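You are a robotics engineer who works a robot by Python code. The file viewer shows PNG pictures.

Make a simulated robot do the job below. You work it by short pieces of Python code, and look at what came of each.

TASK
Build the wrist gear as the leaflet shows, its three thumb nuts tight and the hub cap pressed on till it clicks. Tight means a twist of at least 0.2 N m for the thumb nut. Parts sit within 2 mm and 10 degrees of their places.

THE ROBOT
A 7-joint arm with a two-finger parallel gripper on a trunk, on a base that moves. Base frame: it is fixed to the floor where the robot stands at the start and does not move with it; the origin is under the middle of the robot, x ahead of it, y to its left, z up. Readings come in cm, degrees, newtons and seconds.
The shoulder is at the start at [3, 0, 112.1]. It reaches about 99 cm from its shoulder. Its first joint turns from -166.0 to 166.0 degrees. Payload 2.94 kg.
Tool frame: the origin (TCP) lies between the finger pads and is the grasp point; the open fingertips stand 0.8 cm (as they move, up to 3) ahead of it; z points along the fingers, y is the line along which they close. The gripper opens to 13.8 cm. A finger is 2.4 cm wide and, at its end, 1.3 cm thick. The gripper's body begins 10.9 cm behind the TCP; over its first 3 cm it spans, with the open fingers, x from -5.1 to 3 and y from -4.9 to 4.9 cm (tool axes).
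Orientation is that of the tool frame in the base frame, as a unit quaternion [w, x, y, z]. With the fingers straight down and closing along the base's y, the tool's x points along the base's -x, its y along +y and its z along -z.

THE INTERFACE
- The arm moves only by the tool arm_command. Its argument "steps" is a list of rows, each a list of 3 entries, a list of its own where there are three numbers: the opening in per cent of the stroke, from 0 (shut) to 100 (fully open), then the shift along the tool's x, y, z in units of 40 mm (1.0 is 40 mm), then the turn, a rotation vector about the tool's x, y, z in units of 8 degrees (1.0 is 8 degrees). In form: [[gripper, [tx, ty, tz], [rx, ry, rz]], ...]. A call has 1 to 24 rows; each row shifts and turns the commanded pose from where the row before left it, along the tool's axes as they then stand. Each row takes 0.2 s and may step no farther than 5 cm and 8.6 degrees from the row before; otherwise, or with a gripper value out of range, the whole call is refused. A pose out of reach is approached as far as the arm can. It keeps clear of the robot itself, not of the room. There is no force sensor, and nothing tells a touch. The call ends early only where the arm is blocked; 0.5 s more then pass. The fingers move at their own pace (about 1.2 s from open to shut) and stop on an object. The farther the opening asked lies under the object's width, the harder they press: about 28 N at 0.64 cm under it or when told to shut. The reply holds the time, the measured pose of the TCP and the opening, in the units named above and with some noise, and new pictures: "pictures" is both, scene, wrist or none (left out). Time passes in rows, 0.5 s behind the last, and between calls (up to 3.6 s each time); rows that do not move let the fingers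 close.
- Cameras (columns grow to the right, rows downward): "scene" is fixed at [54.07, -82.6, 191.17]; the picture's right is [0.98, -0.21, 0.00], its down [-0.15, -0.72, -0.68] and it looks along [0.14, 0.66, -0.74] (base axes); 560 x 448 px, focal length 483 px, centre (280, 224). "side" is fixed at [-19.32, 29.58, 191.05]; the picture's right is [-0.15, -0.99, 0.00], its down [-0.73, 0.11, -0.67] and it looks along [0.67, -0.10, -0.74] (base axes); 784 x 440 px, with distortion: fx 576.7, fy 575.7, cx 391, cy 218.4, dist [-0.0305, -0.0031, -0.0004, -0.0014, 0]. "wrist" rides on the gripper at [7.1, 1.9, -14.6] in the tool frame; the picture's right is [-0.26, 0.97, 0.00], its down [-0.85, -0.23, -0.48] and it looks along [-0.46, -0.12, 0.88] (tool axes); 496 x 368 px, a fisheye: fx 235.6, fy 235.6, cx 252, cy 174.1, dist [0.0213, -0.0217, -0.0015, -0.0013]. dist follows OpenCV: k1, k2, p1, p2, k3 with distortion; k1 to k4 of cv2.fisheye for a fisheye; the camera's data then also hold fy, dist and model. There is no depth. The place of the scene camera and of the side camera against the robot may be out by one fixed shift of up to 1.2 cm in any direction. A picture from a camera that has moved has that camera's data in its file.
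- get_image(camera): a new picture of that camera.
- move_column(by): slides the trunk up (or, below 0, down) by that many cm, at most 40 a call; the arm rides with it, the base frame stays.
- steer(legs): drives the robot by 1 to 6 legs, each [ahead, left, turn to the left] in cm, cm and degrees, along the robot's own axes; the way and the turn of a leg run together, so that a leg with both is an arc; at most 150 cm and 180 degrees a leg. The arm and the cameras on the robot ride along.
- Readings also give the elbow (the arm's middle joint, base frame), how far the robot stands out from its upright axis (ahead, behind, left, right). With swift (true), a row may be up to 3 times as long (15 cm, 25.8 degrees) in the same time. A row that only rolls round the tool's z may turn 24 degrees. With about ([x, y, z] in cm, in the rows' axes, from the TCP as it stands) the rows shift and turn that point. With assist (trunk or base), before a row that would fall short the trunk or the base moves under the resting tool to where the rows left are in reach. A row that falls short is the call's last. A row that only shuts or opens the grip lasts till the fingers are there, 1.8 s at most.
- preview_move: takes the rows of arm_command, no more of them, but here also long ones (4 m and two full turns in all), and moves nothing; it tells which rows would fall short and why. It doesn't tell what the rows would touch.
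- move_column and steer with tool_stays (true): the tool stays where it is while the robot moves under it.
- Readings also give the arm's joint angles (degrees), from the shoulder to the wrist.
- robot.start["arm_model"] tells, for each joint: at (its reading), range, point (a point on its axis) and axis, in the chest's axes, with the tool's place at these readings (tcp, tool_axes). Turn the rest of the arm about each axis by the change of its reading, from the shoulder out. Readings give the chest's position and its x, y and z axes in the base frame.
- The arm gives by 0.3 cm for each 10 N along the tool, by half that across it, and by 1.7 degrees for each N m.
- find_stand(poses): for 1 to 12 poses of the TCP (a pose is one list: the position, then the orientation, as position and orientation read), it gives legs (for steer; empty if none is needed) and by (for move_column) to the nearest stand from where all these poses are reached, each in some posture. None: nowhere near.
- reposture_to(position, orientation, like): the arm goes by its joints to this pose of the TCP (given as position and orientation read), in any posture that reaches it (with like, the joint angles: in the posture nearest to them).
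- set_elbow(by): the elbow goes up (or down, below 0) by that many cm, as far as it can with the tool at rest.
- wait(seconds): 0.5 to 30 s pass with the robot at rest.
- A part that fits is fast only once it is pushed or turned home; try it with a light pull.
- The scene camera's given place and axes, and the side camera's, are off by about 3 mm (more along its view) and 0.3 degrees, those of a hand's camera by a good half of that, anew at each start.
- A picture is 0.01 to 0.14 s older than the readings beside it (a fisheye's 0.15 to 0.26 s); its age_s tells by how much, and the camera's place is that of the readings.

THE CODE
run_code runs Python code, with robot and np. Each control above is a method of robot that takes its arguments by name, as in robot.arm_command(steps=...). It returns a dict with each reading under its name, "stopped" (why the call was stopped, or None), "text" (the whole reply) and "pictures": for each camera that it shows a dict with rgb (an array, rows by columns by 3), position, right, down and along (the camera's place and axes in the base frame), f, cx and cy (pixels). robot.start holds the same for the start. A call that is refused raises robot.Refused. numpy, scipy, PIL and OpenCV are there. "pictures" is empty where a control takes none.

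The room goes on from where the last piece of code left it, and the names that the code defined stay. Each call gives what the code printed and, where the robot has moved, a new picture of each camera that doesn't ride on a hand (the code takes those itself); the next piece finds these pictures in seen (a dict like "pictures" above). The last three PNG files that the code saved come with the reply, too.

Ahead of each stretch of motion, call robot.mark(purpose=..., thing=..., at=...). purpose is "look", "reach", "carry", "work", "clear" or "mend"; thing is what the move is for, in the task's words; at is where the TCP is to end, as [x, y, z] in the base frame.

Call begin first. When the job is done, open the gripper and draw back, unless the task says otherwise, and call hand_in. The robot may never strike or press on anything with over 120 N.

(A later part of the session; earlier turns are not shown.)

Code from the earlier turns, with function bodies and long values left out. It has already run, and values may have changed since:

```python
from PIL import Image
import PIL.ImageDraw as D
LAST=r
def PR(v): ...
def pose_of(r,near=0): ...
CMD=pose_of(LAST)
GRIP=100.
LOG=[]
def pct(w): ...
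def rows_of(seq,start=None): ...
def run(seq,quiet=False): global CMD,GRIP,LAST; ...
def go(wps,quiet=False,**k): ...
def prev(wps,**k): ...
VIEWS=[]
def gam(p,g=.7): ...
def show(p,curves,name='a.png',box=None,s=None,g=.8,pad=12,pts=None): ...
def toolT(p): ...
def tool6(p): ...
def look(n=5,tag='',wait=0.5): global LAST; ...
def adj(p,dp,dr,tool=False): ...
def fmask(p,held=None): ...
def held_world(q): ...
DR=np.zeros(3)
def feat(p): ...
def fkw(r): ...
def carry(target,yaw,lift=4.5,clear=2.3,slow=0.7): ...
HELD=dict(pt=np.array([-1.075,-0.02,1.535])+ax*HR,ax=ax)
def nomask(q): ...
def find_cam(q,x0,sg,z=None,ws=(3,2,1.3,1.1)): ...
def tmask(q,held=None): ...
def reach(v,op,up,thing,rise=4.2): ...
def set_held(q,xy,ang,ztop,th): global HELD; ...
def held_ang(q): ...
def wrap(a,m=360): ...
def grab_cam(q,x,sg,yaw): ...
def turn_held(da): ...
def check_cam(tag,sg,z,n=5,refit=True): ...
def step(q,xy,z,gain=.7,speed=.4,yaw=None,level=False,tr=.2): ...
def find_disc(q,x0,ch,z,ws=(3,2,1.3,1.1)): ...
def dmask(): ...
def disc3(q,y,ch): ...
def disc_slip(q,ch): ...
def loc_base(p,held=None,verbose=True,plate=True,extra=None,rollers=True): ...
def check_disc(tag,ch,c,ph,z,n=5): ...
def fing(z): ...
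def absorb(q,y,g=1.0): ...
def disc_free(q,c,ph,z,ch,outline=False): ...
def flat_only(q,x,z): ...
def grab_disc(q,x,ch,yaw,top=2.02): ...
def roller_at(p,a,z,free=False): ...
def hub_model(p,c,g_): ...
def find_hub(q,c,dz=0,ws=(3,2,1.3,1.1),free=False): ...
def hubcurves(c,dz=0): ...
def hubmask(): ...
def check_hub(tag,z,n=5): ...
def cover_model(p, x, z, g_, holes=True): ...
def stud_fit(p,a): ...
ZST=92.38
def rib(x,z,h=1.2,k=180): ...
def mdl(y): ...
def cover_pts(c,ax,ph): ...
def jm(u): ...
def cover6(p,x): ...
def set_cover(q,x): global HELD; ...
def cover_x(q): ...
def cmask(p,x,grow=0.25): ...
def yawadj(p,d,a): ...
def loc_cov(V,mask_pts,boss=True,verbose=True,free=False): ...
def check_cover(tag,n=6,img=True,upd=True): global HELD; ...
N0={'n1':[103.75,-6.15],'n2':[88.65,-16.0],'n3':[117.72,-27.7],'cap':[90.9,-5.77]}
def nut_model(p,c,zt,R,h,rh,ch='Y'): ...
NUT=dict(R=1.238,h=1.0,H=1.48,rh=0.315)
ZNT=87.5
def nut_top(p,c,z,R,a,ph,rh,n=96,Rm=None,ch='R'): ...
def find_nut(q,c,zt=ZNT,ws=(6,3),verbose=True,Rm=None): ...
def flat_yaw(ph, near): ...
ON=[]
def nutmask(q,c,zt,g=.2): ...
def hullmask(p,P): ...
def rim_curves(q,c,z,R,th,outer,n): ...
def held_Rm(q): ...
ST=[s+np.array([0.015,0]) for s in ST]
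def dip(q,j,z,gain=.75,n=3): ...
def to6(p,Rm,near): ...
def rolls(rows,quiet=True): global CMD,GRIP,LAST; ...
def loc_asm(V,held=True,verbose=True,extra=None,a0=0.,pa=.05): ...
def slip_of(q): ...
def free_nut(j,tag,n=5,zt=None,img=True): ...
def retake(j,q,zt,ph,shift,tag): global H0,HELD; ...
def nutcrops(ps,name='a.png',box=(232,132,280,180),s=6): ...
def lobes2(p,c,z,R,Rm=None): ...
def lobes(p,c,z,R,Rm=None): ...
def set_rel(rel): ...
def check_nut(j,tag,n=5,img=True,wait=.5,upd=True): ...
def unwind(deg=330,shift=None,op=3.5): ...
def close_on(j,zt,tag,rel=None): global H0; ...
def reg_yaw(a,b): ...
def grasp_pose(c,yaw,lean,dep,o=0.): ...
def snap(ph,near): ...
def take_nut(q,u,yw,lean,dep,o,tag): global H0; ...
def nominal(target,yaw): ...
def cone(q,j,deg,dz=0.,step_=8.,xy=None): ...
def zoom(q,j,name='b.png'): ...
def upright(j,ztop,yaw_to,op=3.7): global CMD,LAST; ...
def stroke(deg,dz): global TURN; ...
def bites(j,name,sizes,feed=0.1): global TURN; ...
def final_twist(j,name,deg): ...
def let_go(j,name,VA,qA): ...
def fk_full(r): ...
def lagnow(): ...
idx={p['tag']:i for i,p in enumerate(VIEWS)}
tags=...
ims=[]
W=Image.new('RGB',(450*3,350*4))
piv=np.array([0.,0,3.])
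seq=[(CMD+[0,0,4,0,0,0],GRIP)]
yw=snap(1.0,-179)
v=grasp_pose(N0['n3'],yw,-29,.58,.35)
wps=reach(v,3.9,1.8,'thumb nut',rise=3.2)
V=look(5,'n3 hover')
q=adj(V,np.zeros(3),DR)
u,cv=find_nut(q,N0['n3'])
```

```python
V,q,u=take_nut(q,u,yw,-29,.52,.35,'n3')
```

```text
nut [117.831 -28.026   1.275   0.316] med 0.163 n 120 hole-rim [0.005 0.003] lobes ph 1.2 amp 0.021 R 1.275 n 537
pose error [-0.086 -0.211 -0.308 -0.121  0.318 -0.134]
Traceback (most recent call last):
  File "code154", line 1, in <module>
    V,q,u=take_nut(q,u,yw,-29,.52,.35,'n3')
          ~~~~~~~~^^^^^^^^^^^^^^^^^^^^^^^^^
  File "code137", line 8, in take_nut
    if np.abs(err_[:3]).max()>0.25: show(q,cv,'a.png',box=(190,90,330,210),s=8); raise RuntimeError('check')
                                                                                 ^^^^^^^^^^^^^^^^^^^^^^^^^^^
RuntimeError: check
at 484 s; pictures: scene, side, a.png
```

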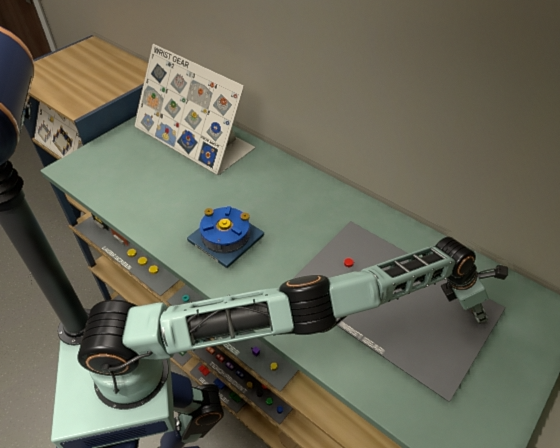

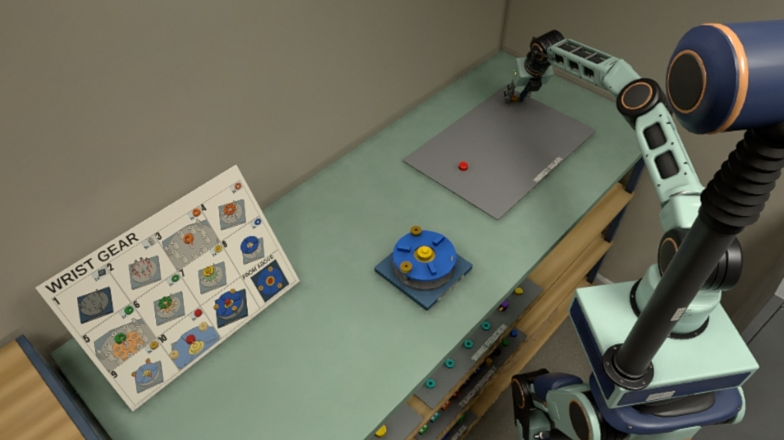

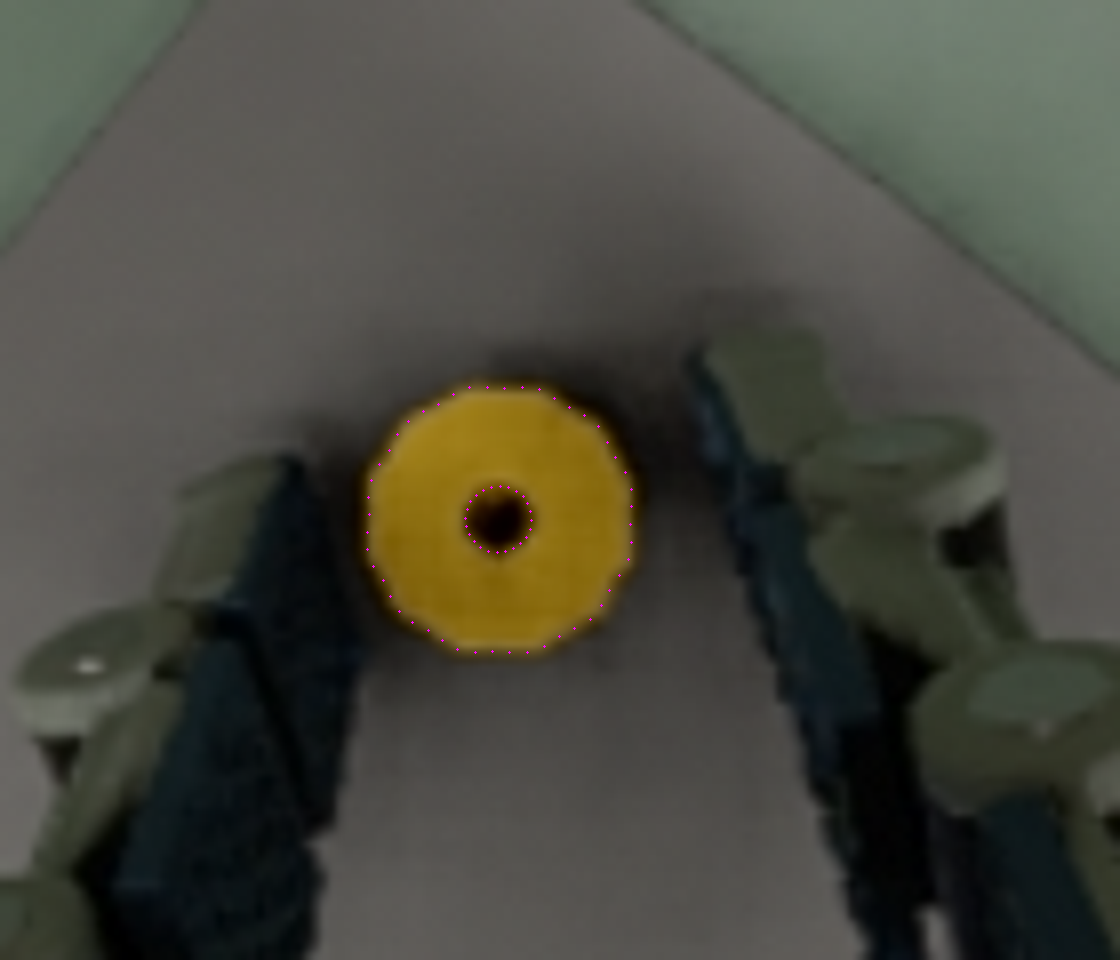

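```python
print(LAST['position'],fkw(LAST),CMD)
t=CMD+[0.05,0.17,0.24,0,0,0]
run([(t,GRIP),(t,GRIP),(t,pct(1.6))],True)
V=look(6,'n3 gripped'); feat(V); V['mask']=fmask(V,None); q=adj(V,np.zeros(3),DR)
u,cv=find_nut(q,[117.83,-28.0],ws=(6,4,2)); print(tool6(q),LAST['gripper_width'],'read z',LAST['position'][2],fkw(LAST)[2],'err',tool6(q)-grasp_pose(u,yw,-29,.52,.35))
set_held(q,(find_nut.h[:2]+u[:2])/2,find_nut.lb[0],ZNT,NUT['H']); H0=dict(HELD)
show(q,cv,'a.png',box=(190,90,330,210),s=8)
```

```text
[116.7, -28.14, 89.18] [116.775 -28.292  88.968] [ 117.09   -27.761   89.089 -178.507  -28.847    0.024]
nut [117.677 -27.954   1.274   0.306] med 0.136 n 76 hole-rim [-0.006  0.002] lobes ph 1.3 amp 0.014 R 1.275 n 502
[ 116.683  -27.995   89.296 -178.998  -28.703   -0.083] 2.52 read z 89.36 89.27380495046891 err [-0.049 -0.025 -0.019  0.002  0.297 -0.083]
held {'pt': array([-0.69 , -0.021,  3.323]), 'ax': array([-0.48 ,  0.001,  0.877]), 'dir': array([ 0.877, -0.004,  0.48 ]), 'th': 1.45}
at 485 s; pictures: scene, side, a.png
```

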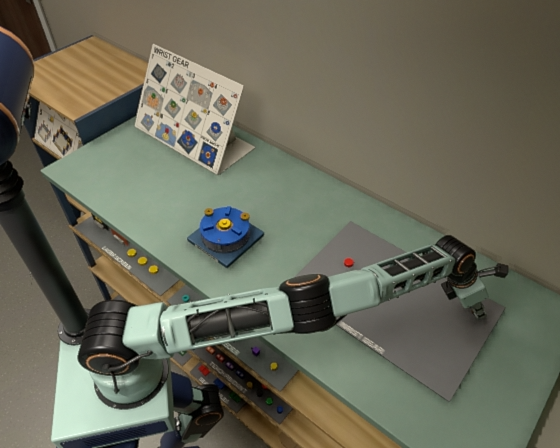

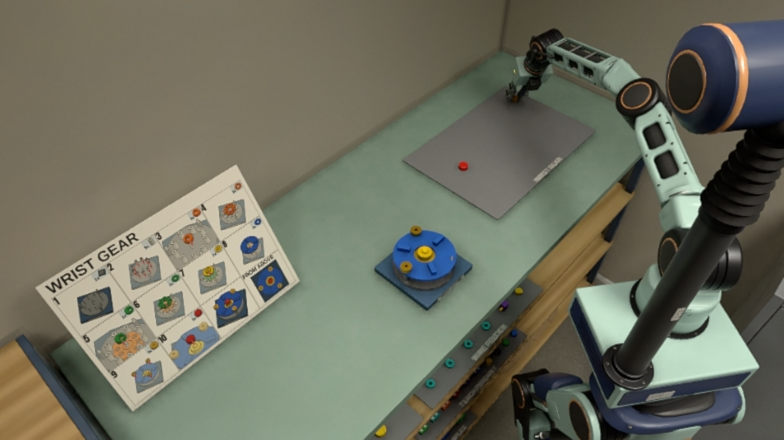

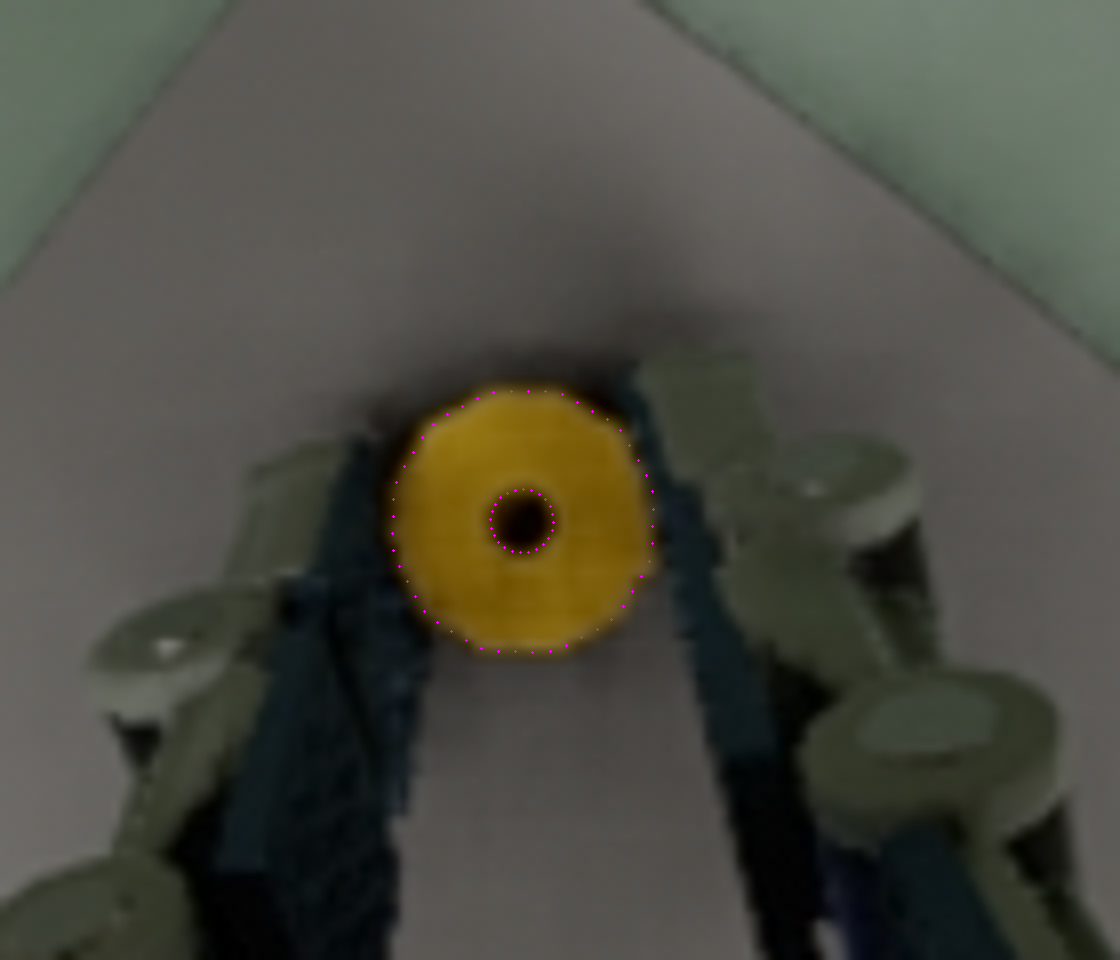

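```python
J=2; tgt=[*ST[J],ZST+0.6]; yp=-82
wps=carry(tgt,yp,lift=4.0); print(wps[-1]); prev(wps)
robot.mark(purpose='carry',thing='thumb nut',at=[*map(float,wps[-1][0][:2]),95.2])
go(wps)
V,q=check_nut(J,'nut3 hover'); zoom(q,J)
```

```text
(array([ 57.053,   4.051,  96.176, -82.   , -28.703,  -0.083]), None, 0.7)
22 rows; every row is in reach
t 490.1 meas [ 56.93    4.06   96.02  -82.021 -28.637   0.112] err [-0.123  0.009 -0.156 -0.021  0.066  0.195] w 2.52 q [23.7, 47.8, 85.1, 132.8, 120.3, -31.0, 1.8] chest [31.63, -32.66, 112.05]
nut3 hover: dxy [-0.168  0.221] z 92.989 tilt [0.1 0. ] | hole shift [-0.002 -0.001] slip -0.4 amp 0.016 | off [ 0.13 -0.45 -0.06  0.22] base-yaw -0.05 fit 0.10 w 2.52 q7 1.9
at 491 s; pictures: scene, side, a.png, b.png
```

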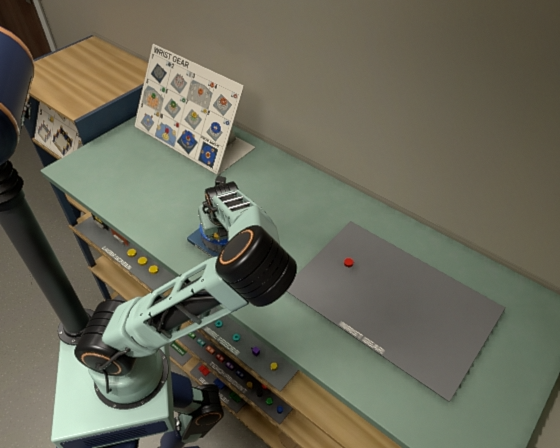

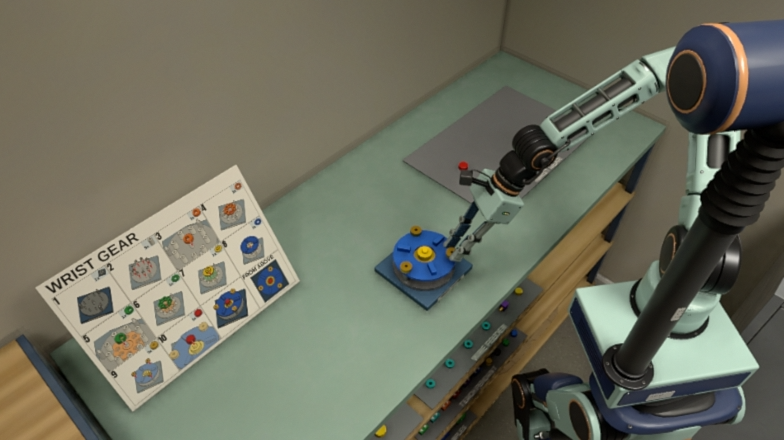

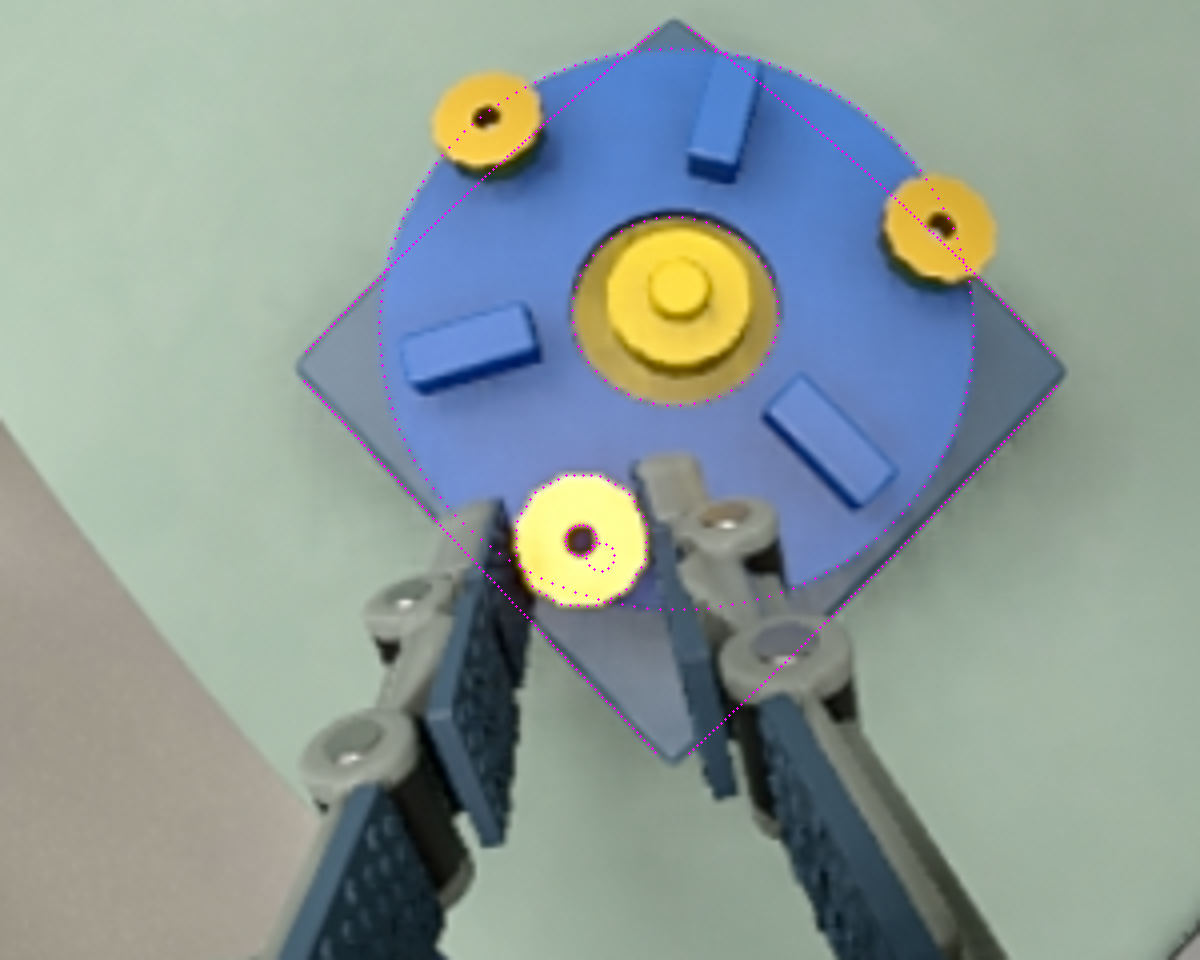

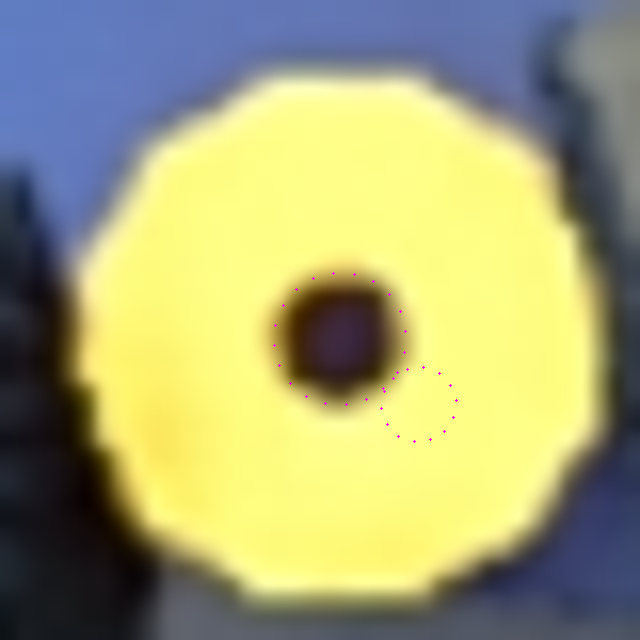

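```python
step(q,ST[J],92.66,gain=1.0,speed=.35,level=False,tr=.0)
V,q=check_nut(J,'nut3 92.65',img=False); zoom(q,J)
```

```text
nut3 92.65: dxy [-0.037  0.007] z 92.672 tilt [ 0.2 -0.1] | hole shift [-0.004  0.007] slip -0.4 amp 0.017 | off [ 0.17 -0.46 -0.07  0.21] base-yaw 0.05 fit 0.11 w 2.52 q7 1.7
at 492 s; pictures: scene, side, b.png
```

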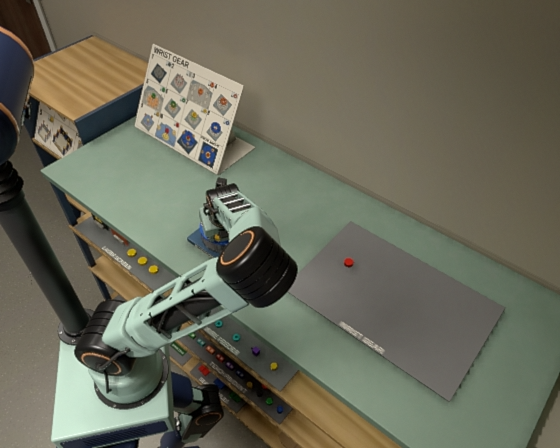

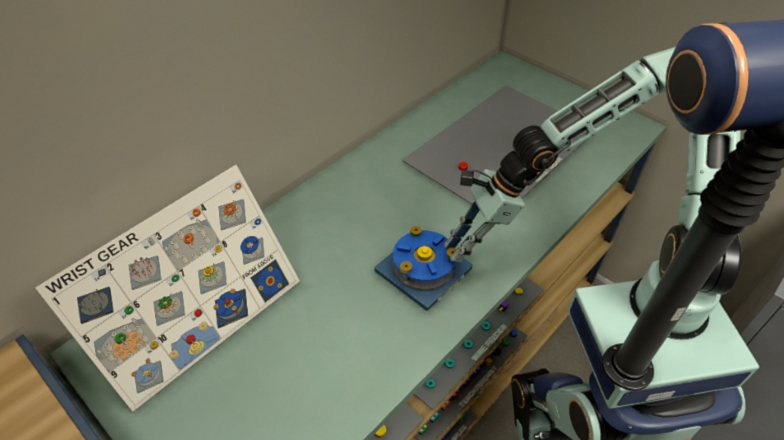

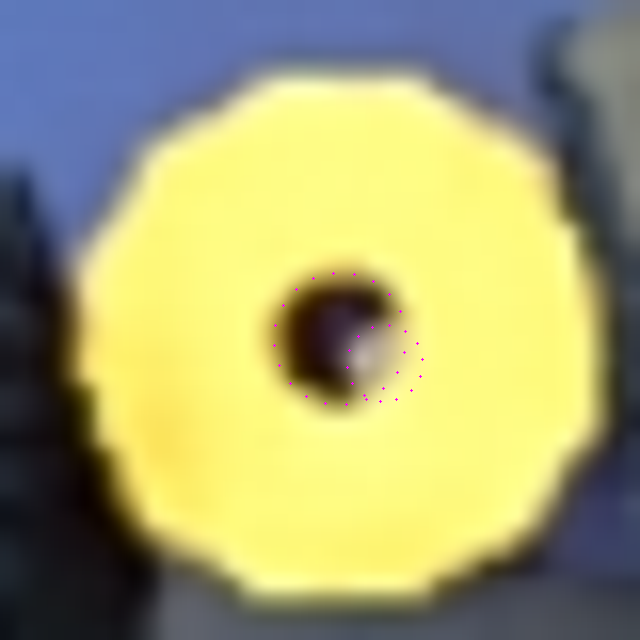

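```python
dip(q,J,91.95,gain=.7,n=4)
V,q=check_nut(J,'nut3 dip',img=False); zoom(q,J)
seq=cone(q,J,140,dz=-0.08,step_=7.0,xy=[-0.06,0.12]); print(len(seq),robot.preview_move(steps=rows_of(seq))['text'][:200])
```

```text
nut3 dip: dxy [ 0.037 -0.043] z 92.164 tilt [0.2 0.1] | hole shift [-0.006  0.022] slip 0.2 amp 0.016 | off [ 0.13 -0.41 -0.28  0.19] base-yaw -0.02 fit 0.11 w 2.52 q7 1.9
21 every row is in reach
at 494 s; pictures: scene, side, b.png
```

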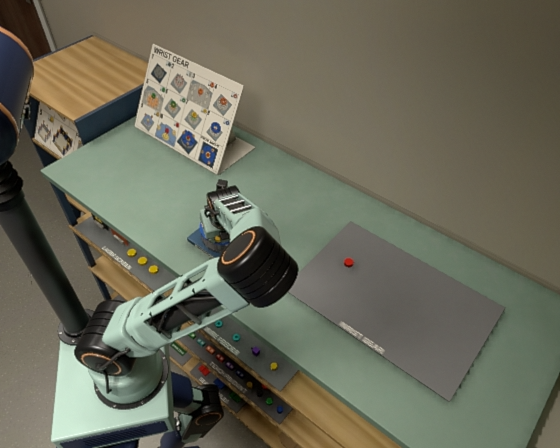

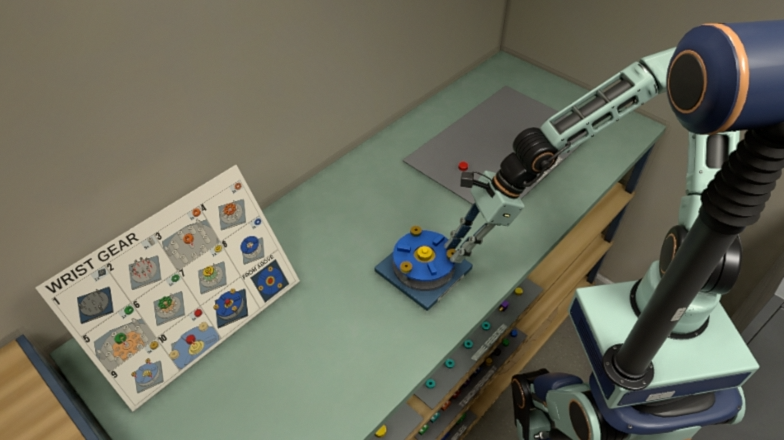

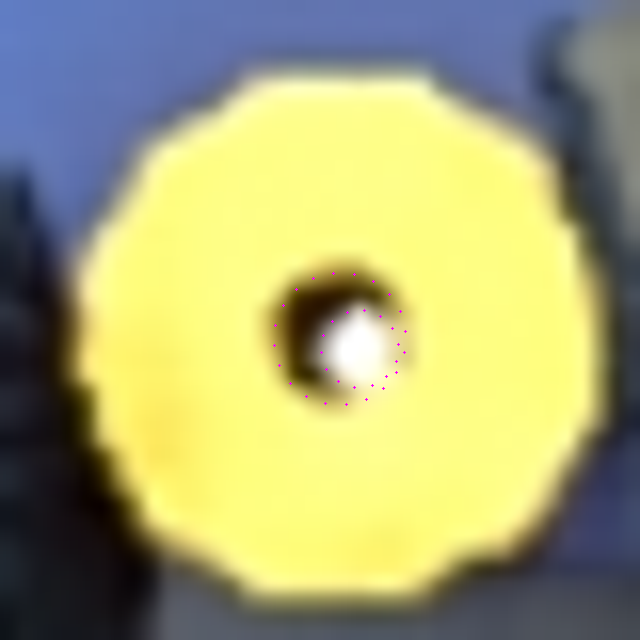

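```python
robot.mark(purpose='work',thing='thumb nut',at=[*map(float,seq[-1][0][:3])])
run(seq); TURN=140
V,q=check_nut(J,'nut3 -140'); zoom(q,J)
```

```text
t 498.2 meas [  56.04     5.84    95.24  -222.003  -28.575   -0.185] err [-0.235  0.084  0.195 -0.003  0.128 -0.103] w 2.52 q [-49.3, 35.0, 34.2, 104.3, 134.8, -71.6, 148.4] chest [31.61, -32.63, 112.03]
nut3 -140: dxy [-0.014 -0.008] z 92.035 tilt [0.  0.2] | hole shift [-0.041  0.012] slip -0.5 amp 0.018 | off [ 0.1  -0.13 -0.24  0.33] base-yaw -0.11 fit 0.08 w 2.52 q7 148.4
at 499 s; pictures: scene, side, a.png, b.png
```

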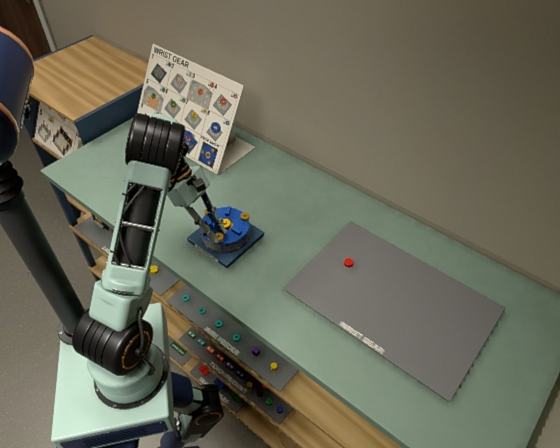

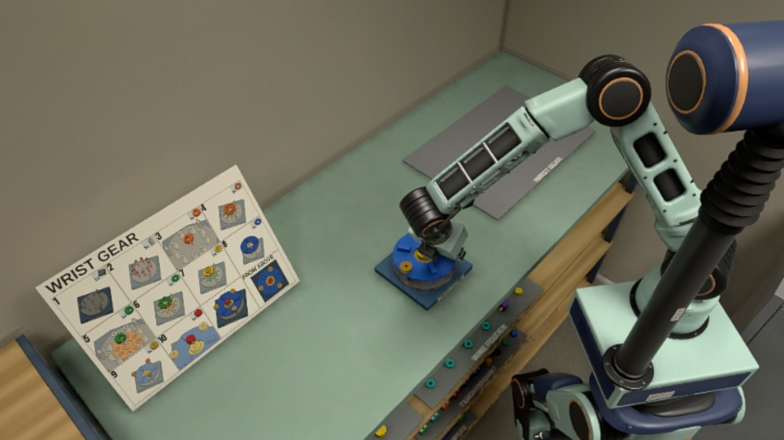

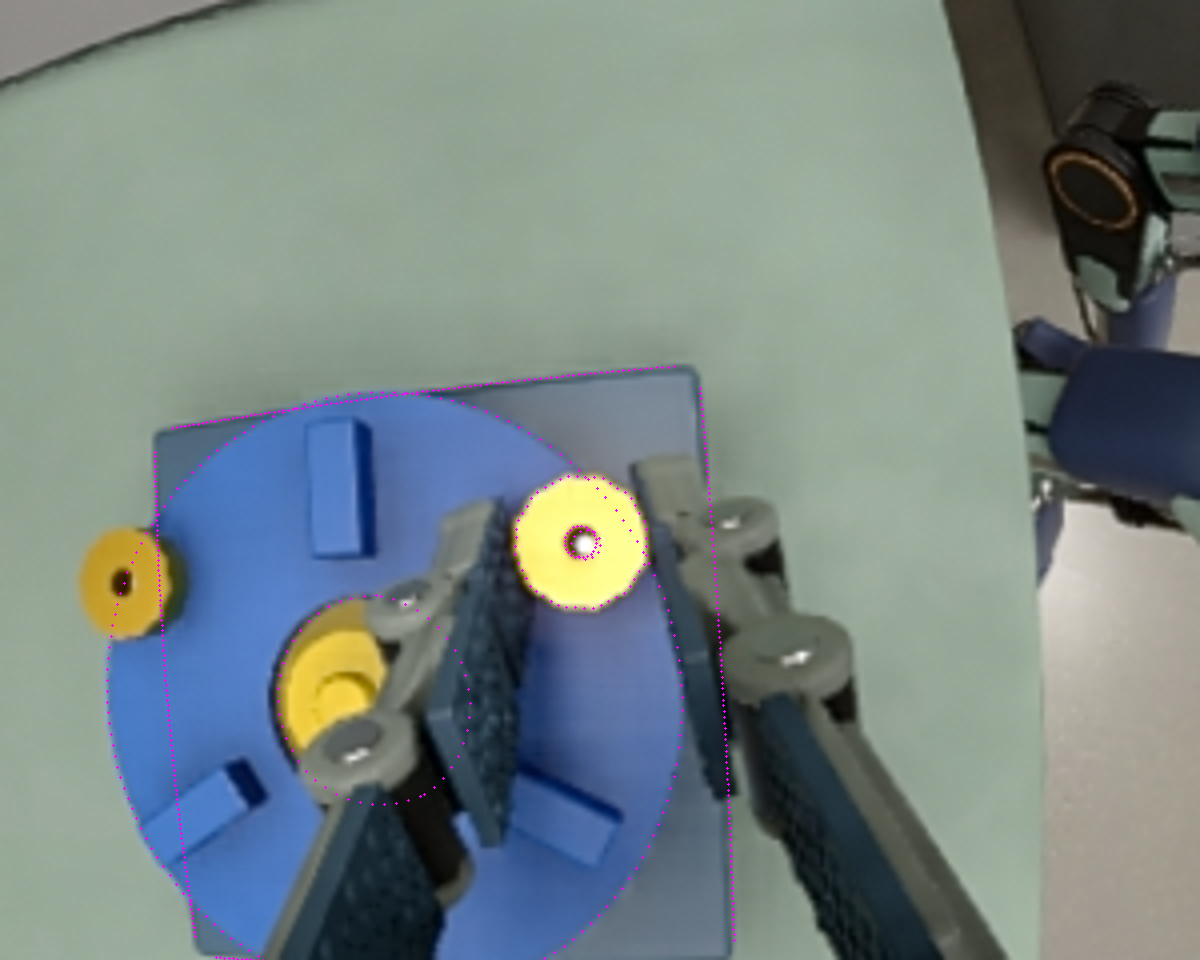

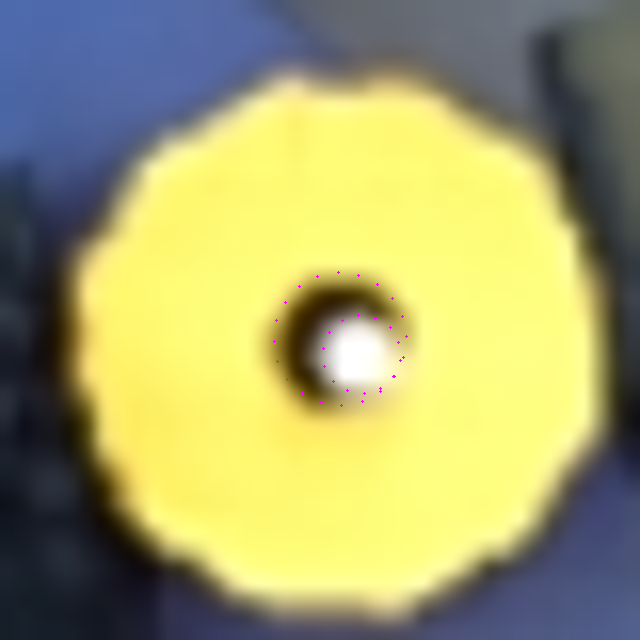

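```python
robot.mark(purpose='work',thing='thumb nut',at=[*map(float,ST[J]),95.1])
upright(J,93.46,86)
V,q,zt,ph=free_nut(J,'nut3 upright',zt=93.4)
```

```text
19 every row is in reach
t 503.6 meas [56.91   5.04  95.08  86.028  0.251 -0.235] err [-0.037 -0.062 -0.02   0.028  0.251 -0.235] w 3.66 q [-1.2, 69.9, 92.5, 113.2, 109.2, -84.3, -151.6] chest [31.59, -32.48, 111.99]
loc_asm [ 0.204 -0.06   0.194  0.013] med 0.087 n 150 [92, 33, 25]
nut3 upright: top 93.351 R 1.285 dxy [-0.006  0.002] phase 18.3 amp 0.022 | in tool [-0.138 -0.079  1.776] flat-off 7.6 | off [ 0.106 -0.017 -0.025  0.36  -0.365  0.204] q7 -151.3
at 504 s; pictures: scene, side, a.png
```

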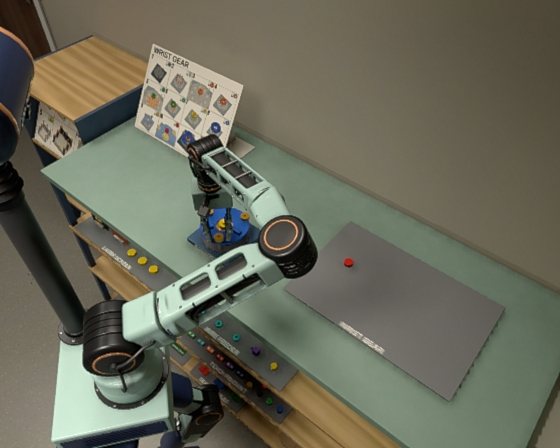

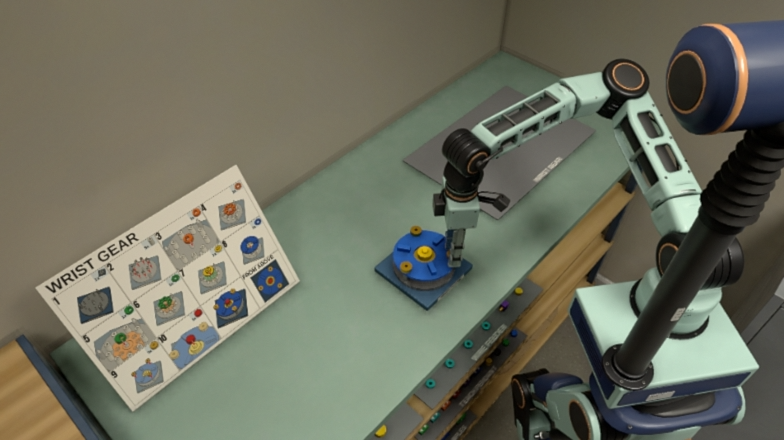

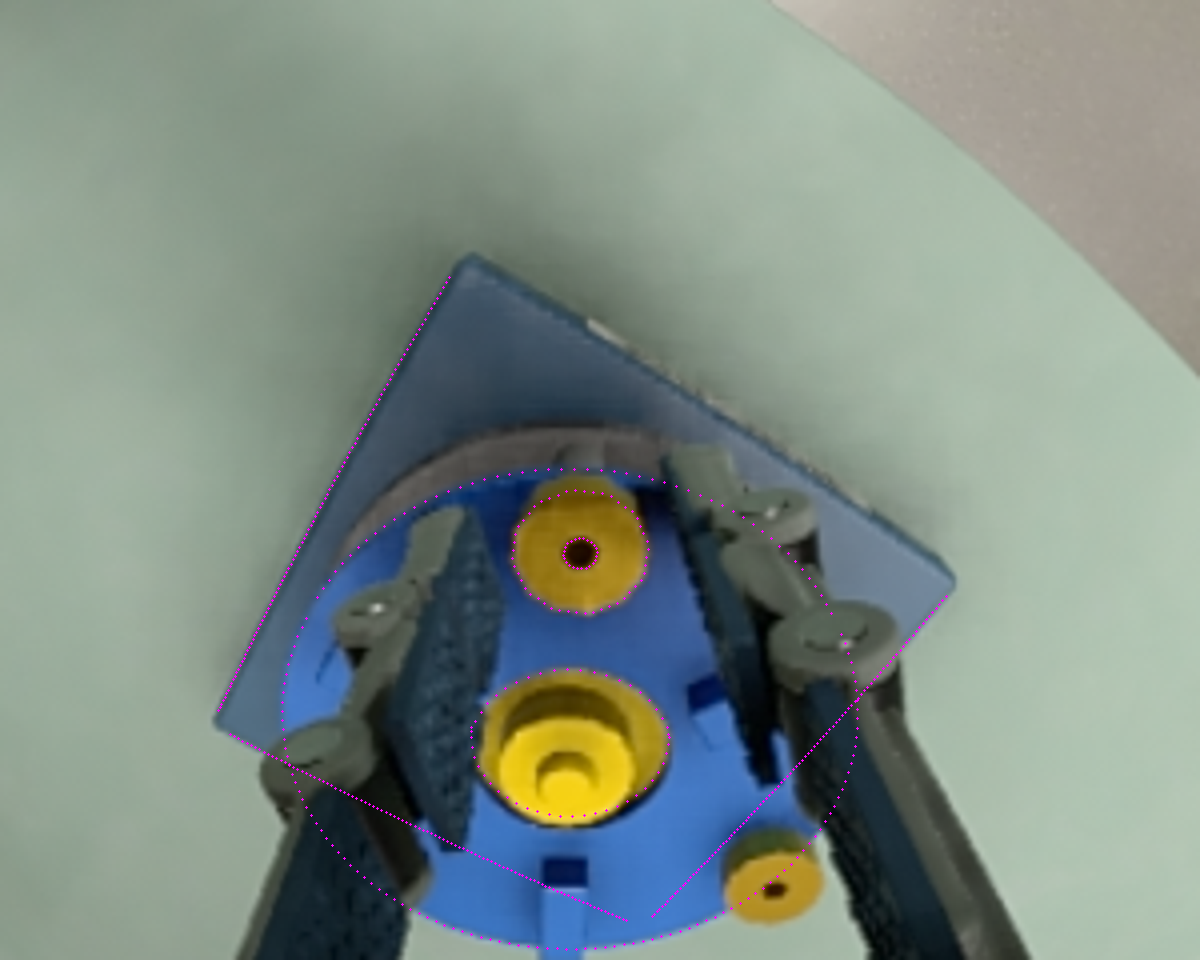

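```python
V,q=close_on(J,93.40,'nut3 take1')
deg=min(350,(165-LAST['joint angles'][6])/0.93); stroke(deg,-0.18); V,q=check_nut(J,'nut3 -%d'%TURN)
z1=held_world(q)[0][2]
if 91.78<z1<91.92 and abs(slip_of(q))<8:
  for k in range(2):
    zt=held_world(q)[0][2]+NUT['H']
    unwind(345,[0,0,0.03]); V,q=close_on(J,zt,'nut3 take%d'%(k+2))
    deg=min(350,(165-LAST['joint angles'][6])/0.93); stroke(deg,-0.125); V,q=check_nut(J,'nut3 -%d'%TURN)
    if abs(slip_of(q))>8: print('slip'); break
```

```text
held {'pt': array([-0.093, -0.033,  3.157]), 'ax': array([0.006, 0.004, 1.   ]), 'dir': array([-0.367, -0.93 ,  0.006]), 'th': 1.45}
nut3 take1 phase 17.1 rel 21.5 amp 0.020 dxy [-0.005 -0.023] off [ 0.069 -0.027 -0.007  0.407 -0.363  0.221] w 2.55 q7 -151.3
nut3 -480: dxy [-0.066 -0.017] z 91.847 tilt [ 0.  -0.4] | hole shift [-0.008  0.004] slip 1.4 amp 0.027 | off [ 0.09 -0.05 -0.08  1.25] base-yaw -0.54 fit 0.12 w 2.55 q7 155.5
held {'pt': array([-0.006, -0.042,  3.103]), 'ax': array([ 0.005, -0.002,  1.   ]), 'dir': array([-0.169, -0.986, -0.001]), 'th': 1.45}
nut3 take2 phase 10.5 rel 9.7 amp 0.017 dxy [-0.035  0.003] off [ 0.081 -0.141  0.     0.166 -0.289 -0.123] w 2.62 q7 -155.5
nut3 -824: dxy [-0.073  0.011] z 91.715 tilt [0.3 0.1] | hole shift [-0.014 -0.018] slip -2.2 amp 0.020 | off [ 0.13 -0.14  0.01  0.88] base-yaw -0.42 fit 0.13 w 2.57 q7 155.3
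held {'pt': array([-0.179, -0.036,  3.177]), 'ax': array([0.001, 0.004, 1.   ]), 'dir': array([-0.398, -0.917,  0.004]), 'th': 1.45}
nut3 take3 phase 24.5 rel 23.4 amp 0.016 dxy [-0.038  0.022] off [ 0.094  0.001 -0.037  0.255 -0.059  0.229] w 2.57 q7 -155.4
nut3 -1169: dxy [-0.067  0.03 ] z 91.597 tilt [-0.2 -0. ] | hole shift [-0.001 -0.003] slip 0.2 amp 0.021 | off [ 0.06 -0.   -0.04  1.06] base-yaw -0.20 fit 0.14 w 2.57 q7 156.1
at 529 s; pictures: scene, side, a.png
```

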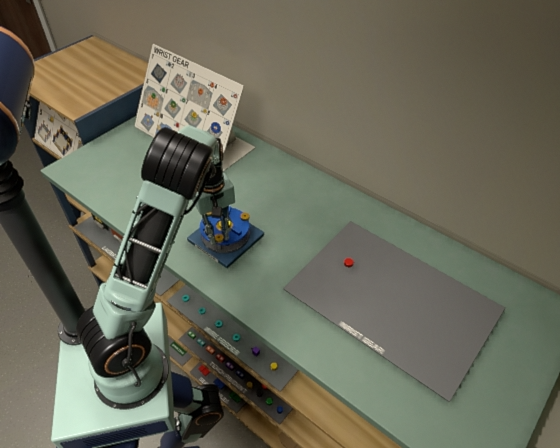

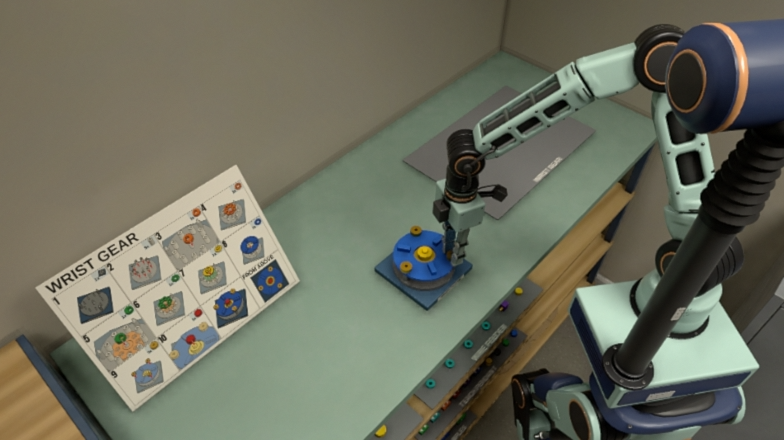

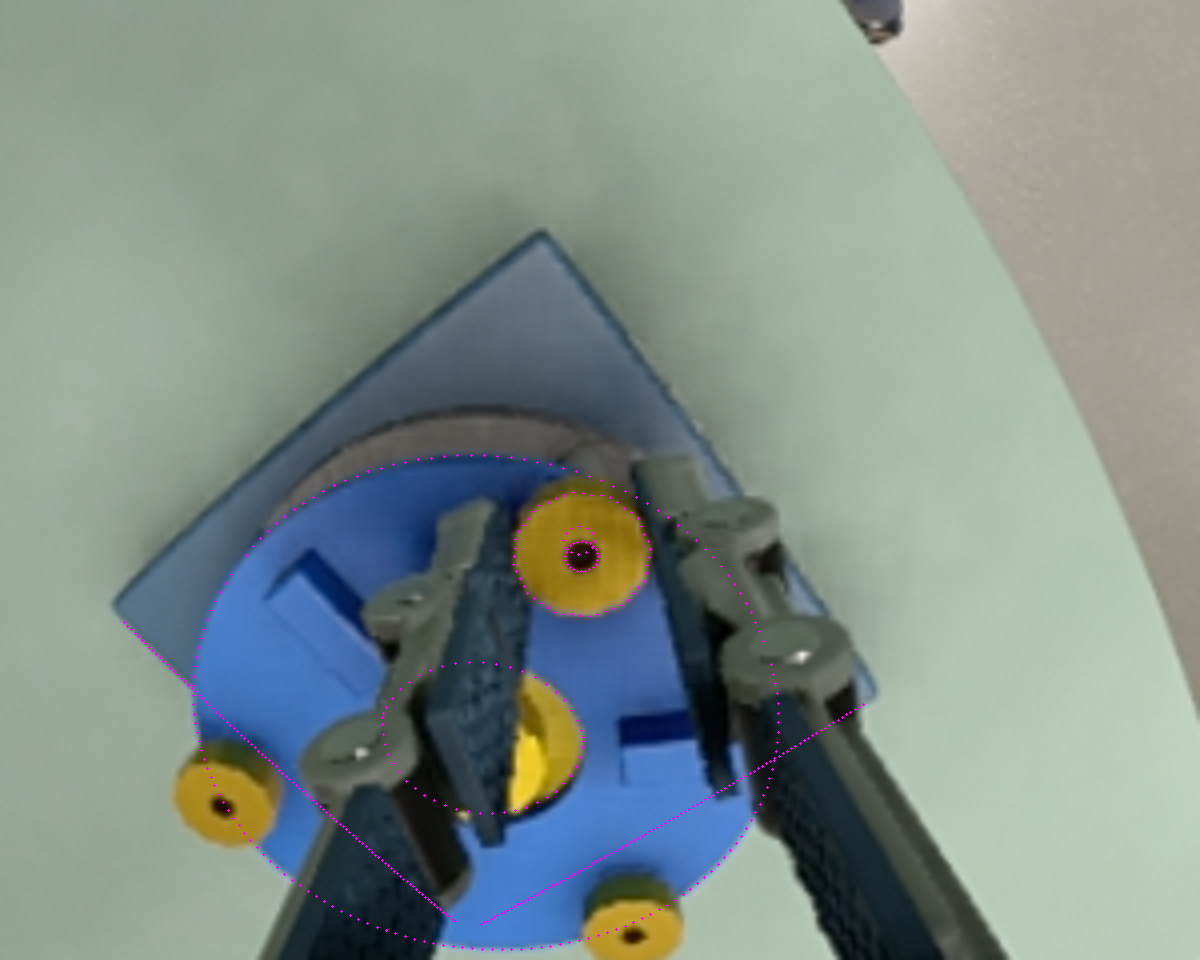

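```python
zt=held_world(q)[0][2]+NUT['H']+0.03
unwind(353,[0,-0.03,0.03]); V,q=close_on(J,zt,'nut3 take4')
print(bites(J,'nut3',[135,75,45,45,45,45]))
```

```text
held {'pt': array([-0.101, -0.027,  3.056]), 'ax': array([0.005, 0.005, 1.   ]), 'dir': array([-0.009, -1.   ,  0.005]), 'th': 1.45}
nut3 take4 phase 9.9 rel 0.5 amp 0.020 dxy [-0.045  0.001] off [ 0.08  -0.07   0.077  0.437 -0.286  0.304] w 2.54 q7 -163.4
nut3 -1304: dxy [0.032 0.01 ] z 91.590 tilt [0.1 0.3] | hole shift [-0.026 -0.005] slip 0.3 amp 0.016 | off [ 0.05 -0.29  0.08  0.6 ] base-yaw 0.07 fit 0.12 w 2.54 q7 -33.9
nut3 -1379: dxy [ 0.023 -0.015] z 91.556 tilt [0.5 0.3] | hole shift [-0.002  0.005] slip 0.8 amp 0.021 | off [-0.07 -0.25  0.09  0.42] base-yaw -0.01 fit 0.10 w 2.54 q7 34.2
nut3 -1424: dxy [ 0.003 -0.016] z 91.560 tilt [ 0.5 -0.2] | hole shift [0.001 0.005] slip 0.4 amp 0.015 | off [-0.09 -0.19  0.07  0.76] base-yaw -0.03 fit 0.11 w 2.54 q7 73.8
nut3 -1469: dxy [-0.139  0.013] z 91.568 tilt [ 0.3 -0.5] | hole shift [ 0.142 -0.014] slip 6.4 amp 0.024 | off [ 0.07 -0.15  0.05  0.52] base-yaw -0.04 fit 0.14 w 2.54 q7 111.6
stop
stop
at 543 s; pictures: scene, side, a.png
```

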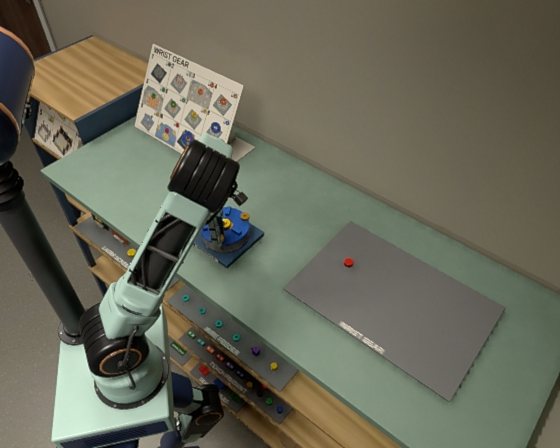

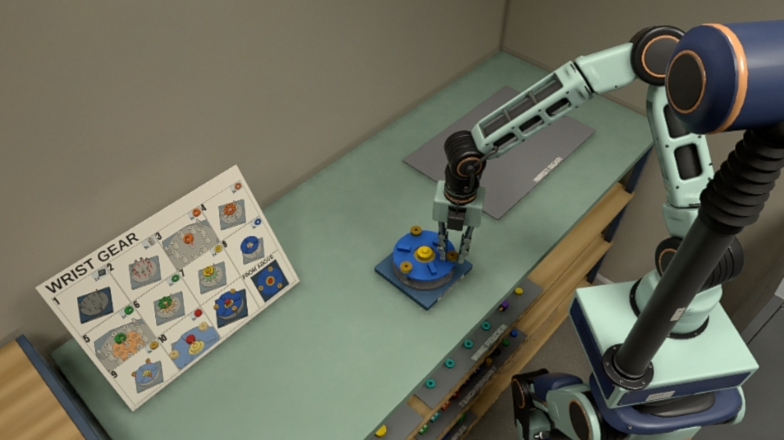

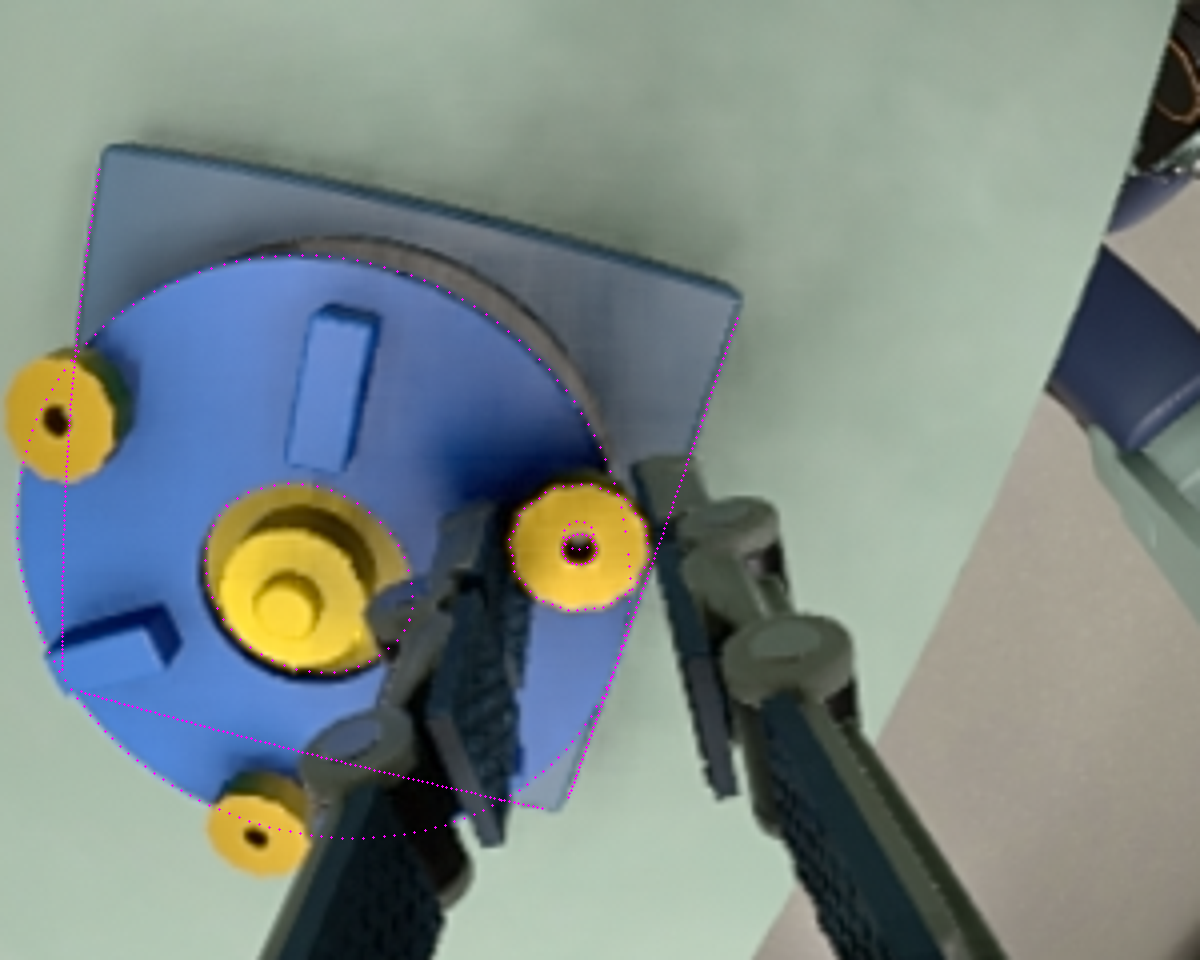

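```python
VA,qA=final_twist(J,'nut3',28); print('lag later',lagnow()); c,g,r=LOG[-1]; print('at once',pose_of(r,c[3])[3]-c[3],to6(np.zeros(3),fk_full(r),c[3])[3]-c[3])
for c,g,r in LOG[-6:-1]: print(r['time_s'],pose_of(r,c[3])[3]-c[3],to6(np.zeros(3),fk_full(r),c[3])[3]-c[3])
```

```text
nut3 final: dxy [-0.138  0.1  ] z 91.560 tilt [0.2 0.2] | hole shift [ 0.157 -0.016] slip 4.8 amp 0.026 | off [ 0.12 -0.16  0.06  0.6 ] base-yaw -0.21 fit 0.14 w 2.54 q7 135.0
nut phase 16.2 -> 16.5, rel 5.4
lag later (np.float64(-0.42209399380590185), np.float64(-0.6530161579404421))
at once -0.1660375141135546 -0.4531809407790206
535.0 -0.4201109879229534 -0.6843827175440538
537.3 -0.49943735059932237 -0.8217359689412262
539.2 -0.43473593396009846 -0.8257191105909669
540.8 -0.515073472850986 -0.946357322399308
542.3 -0.2597297618505081 -0.6264879952152569
at 545 s; pictures: scene, side, a.png
```

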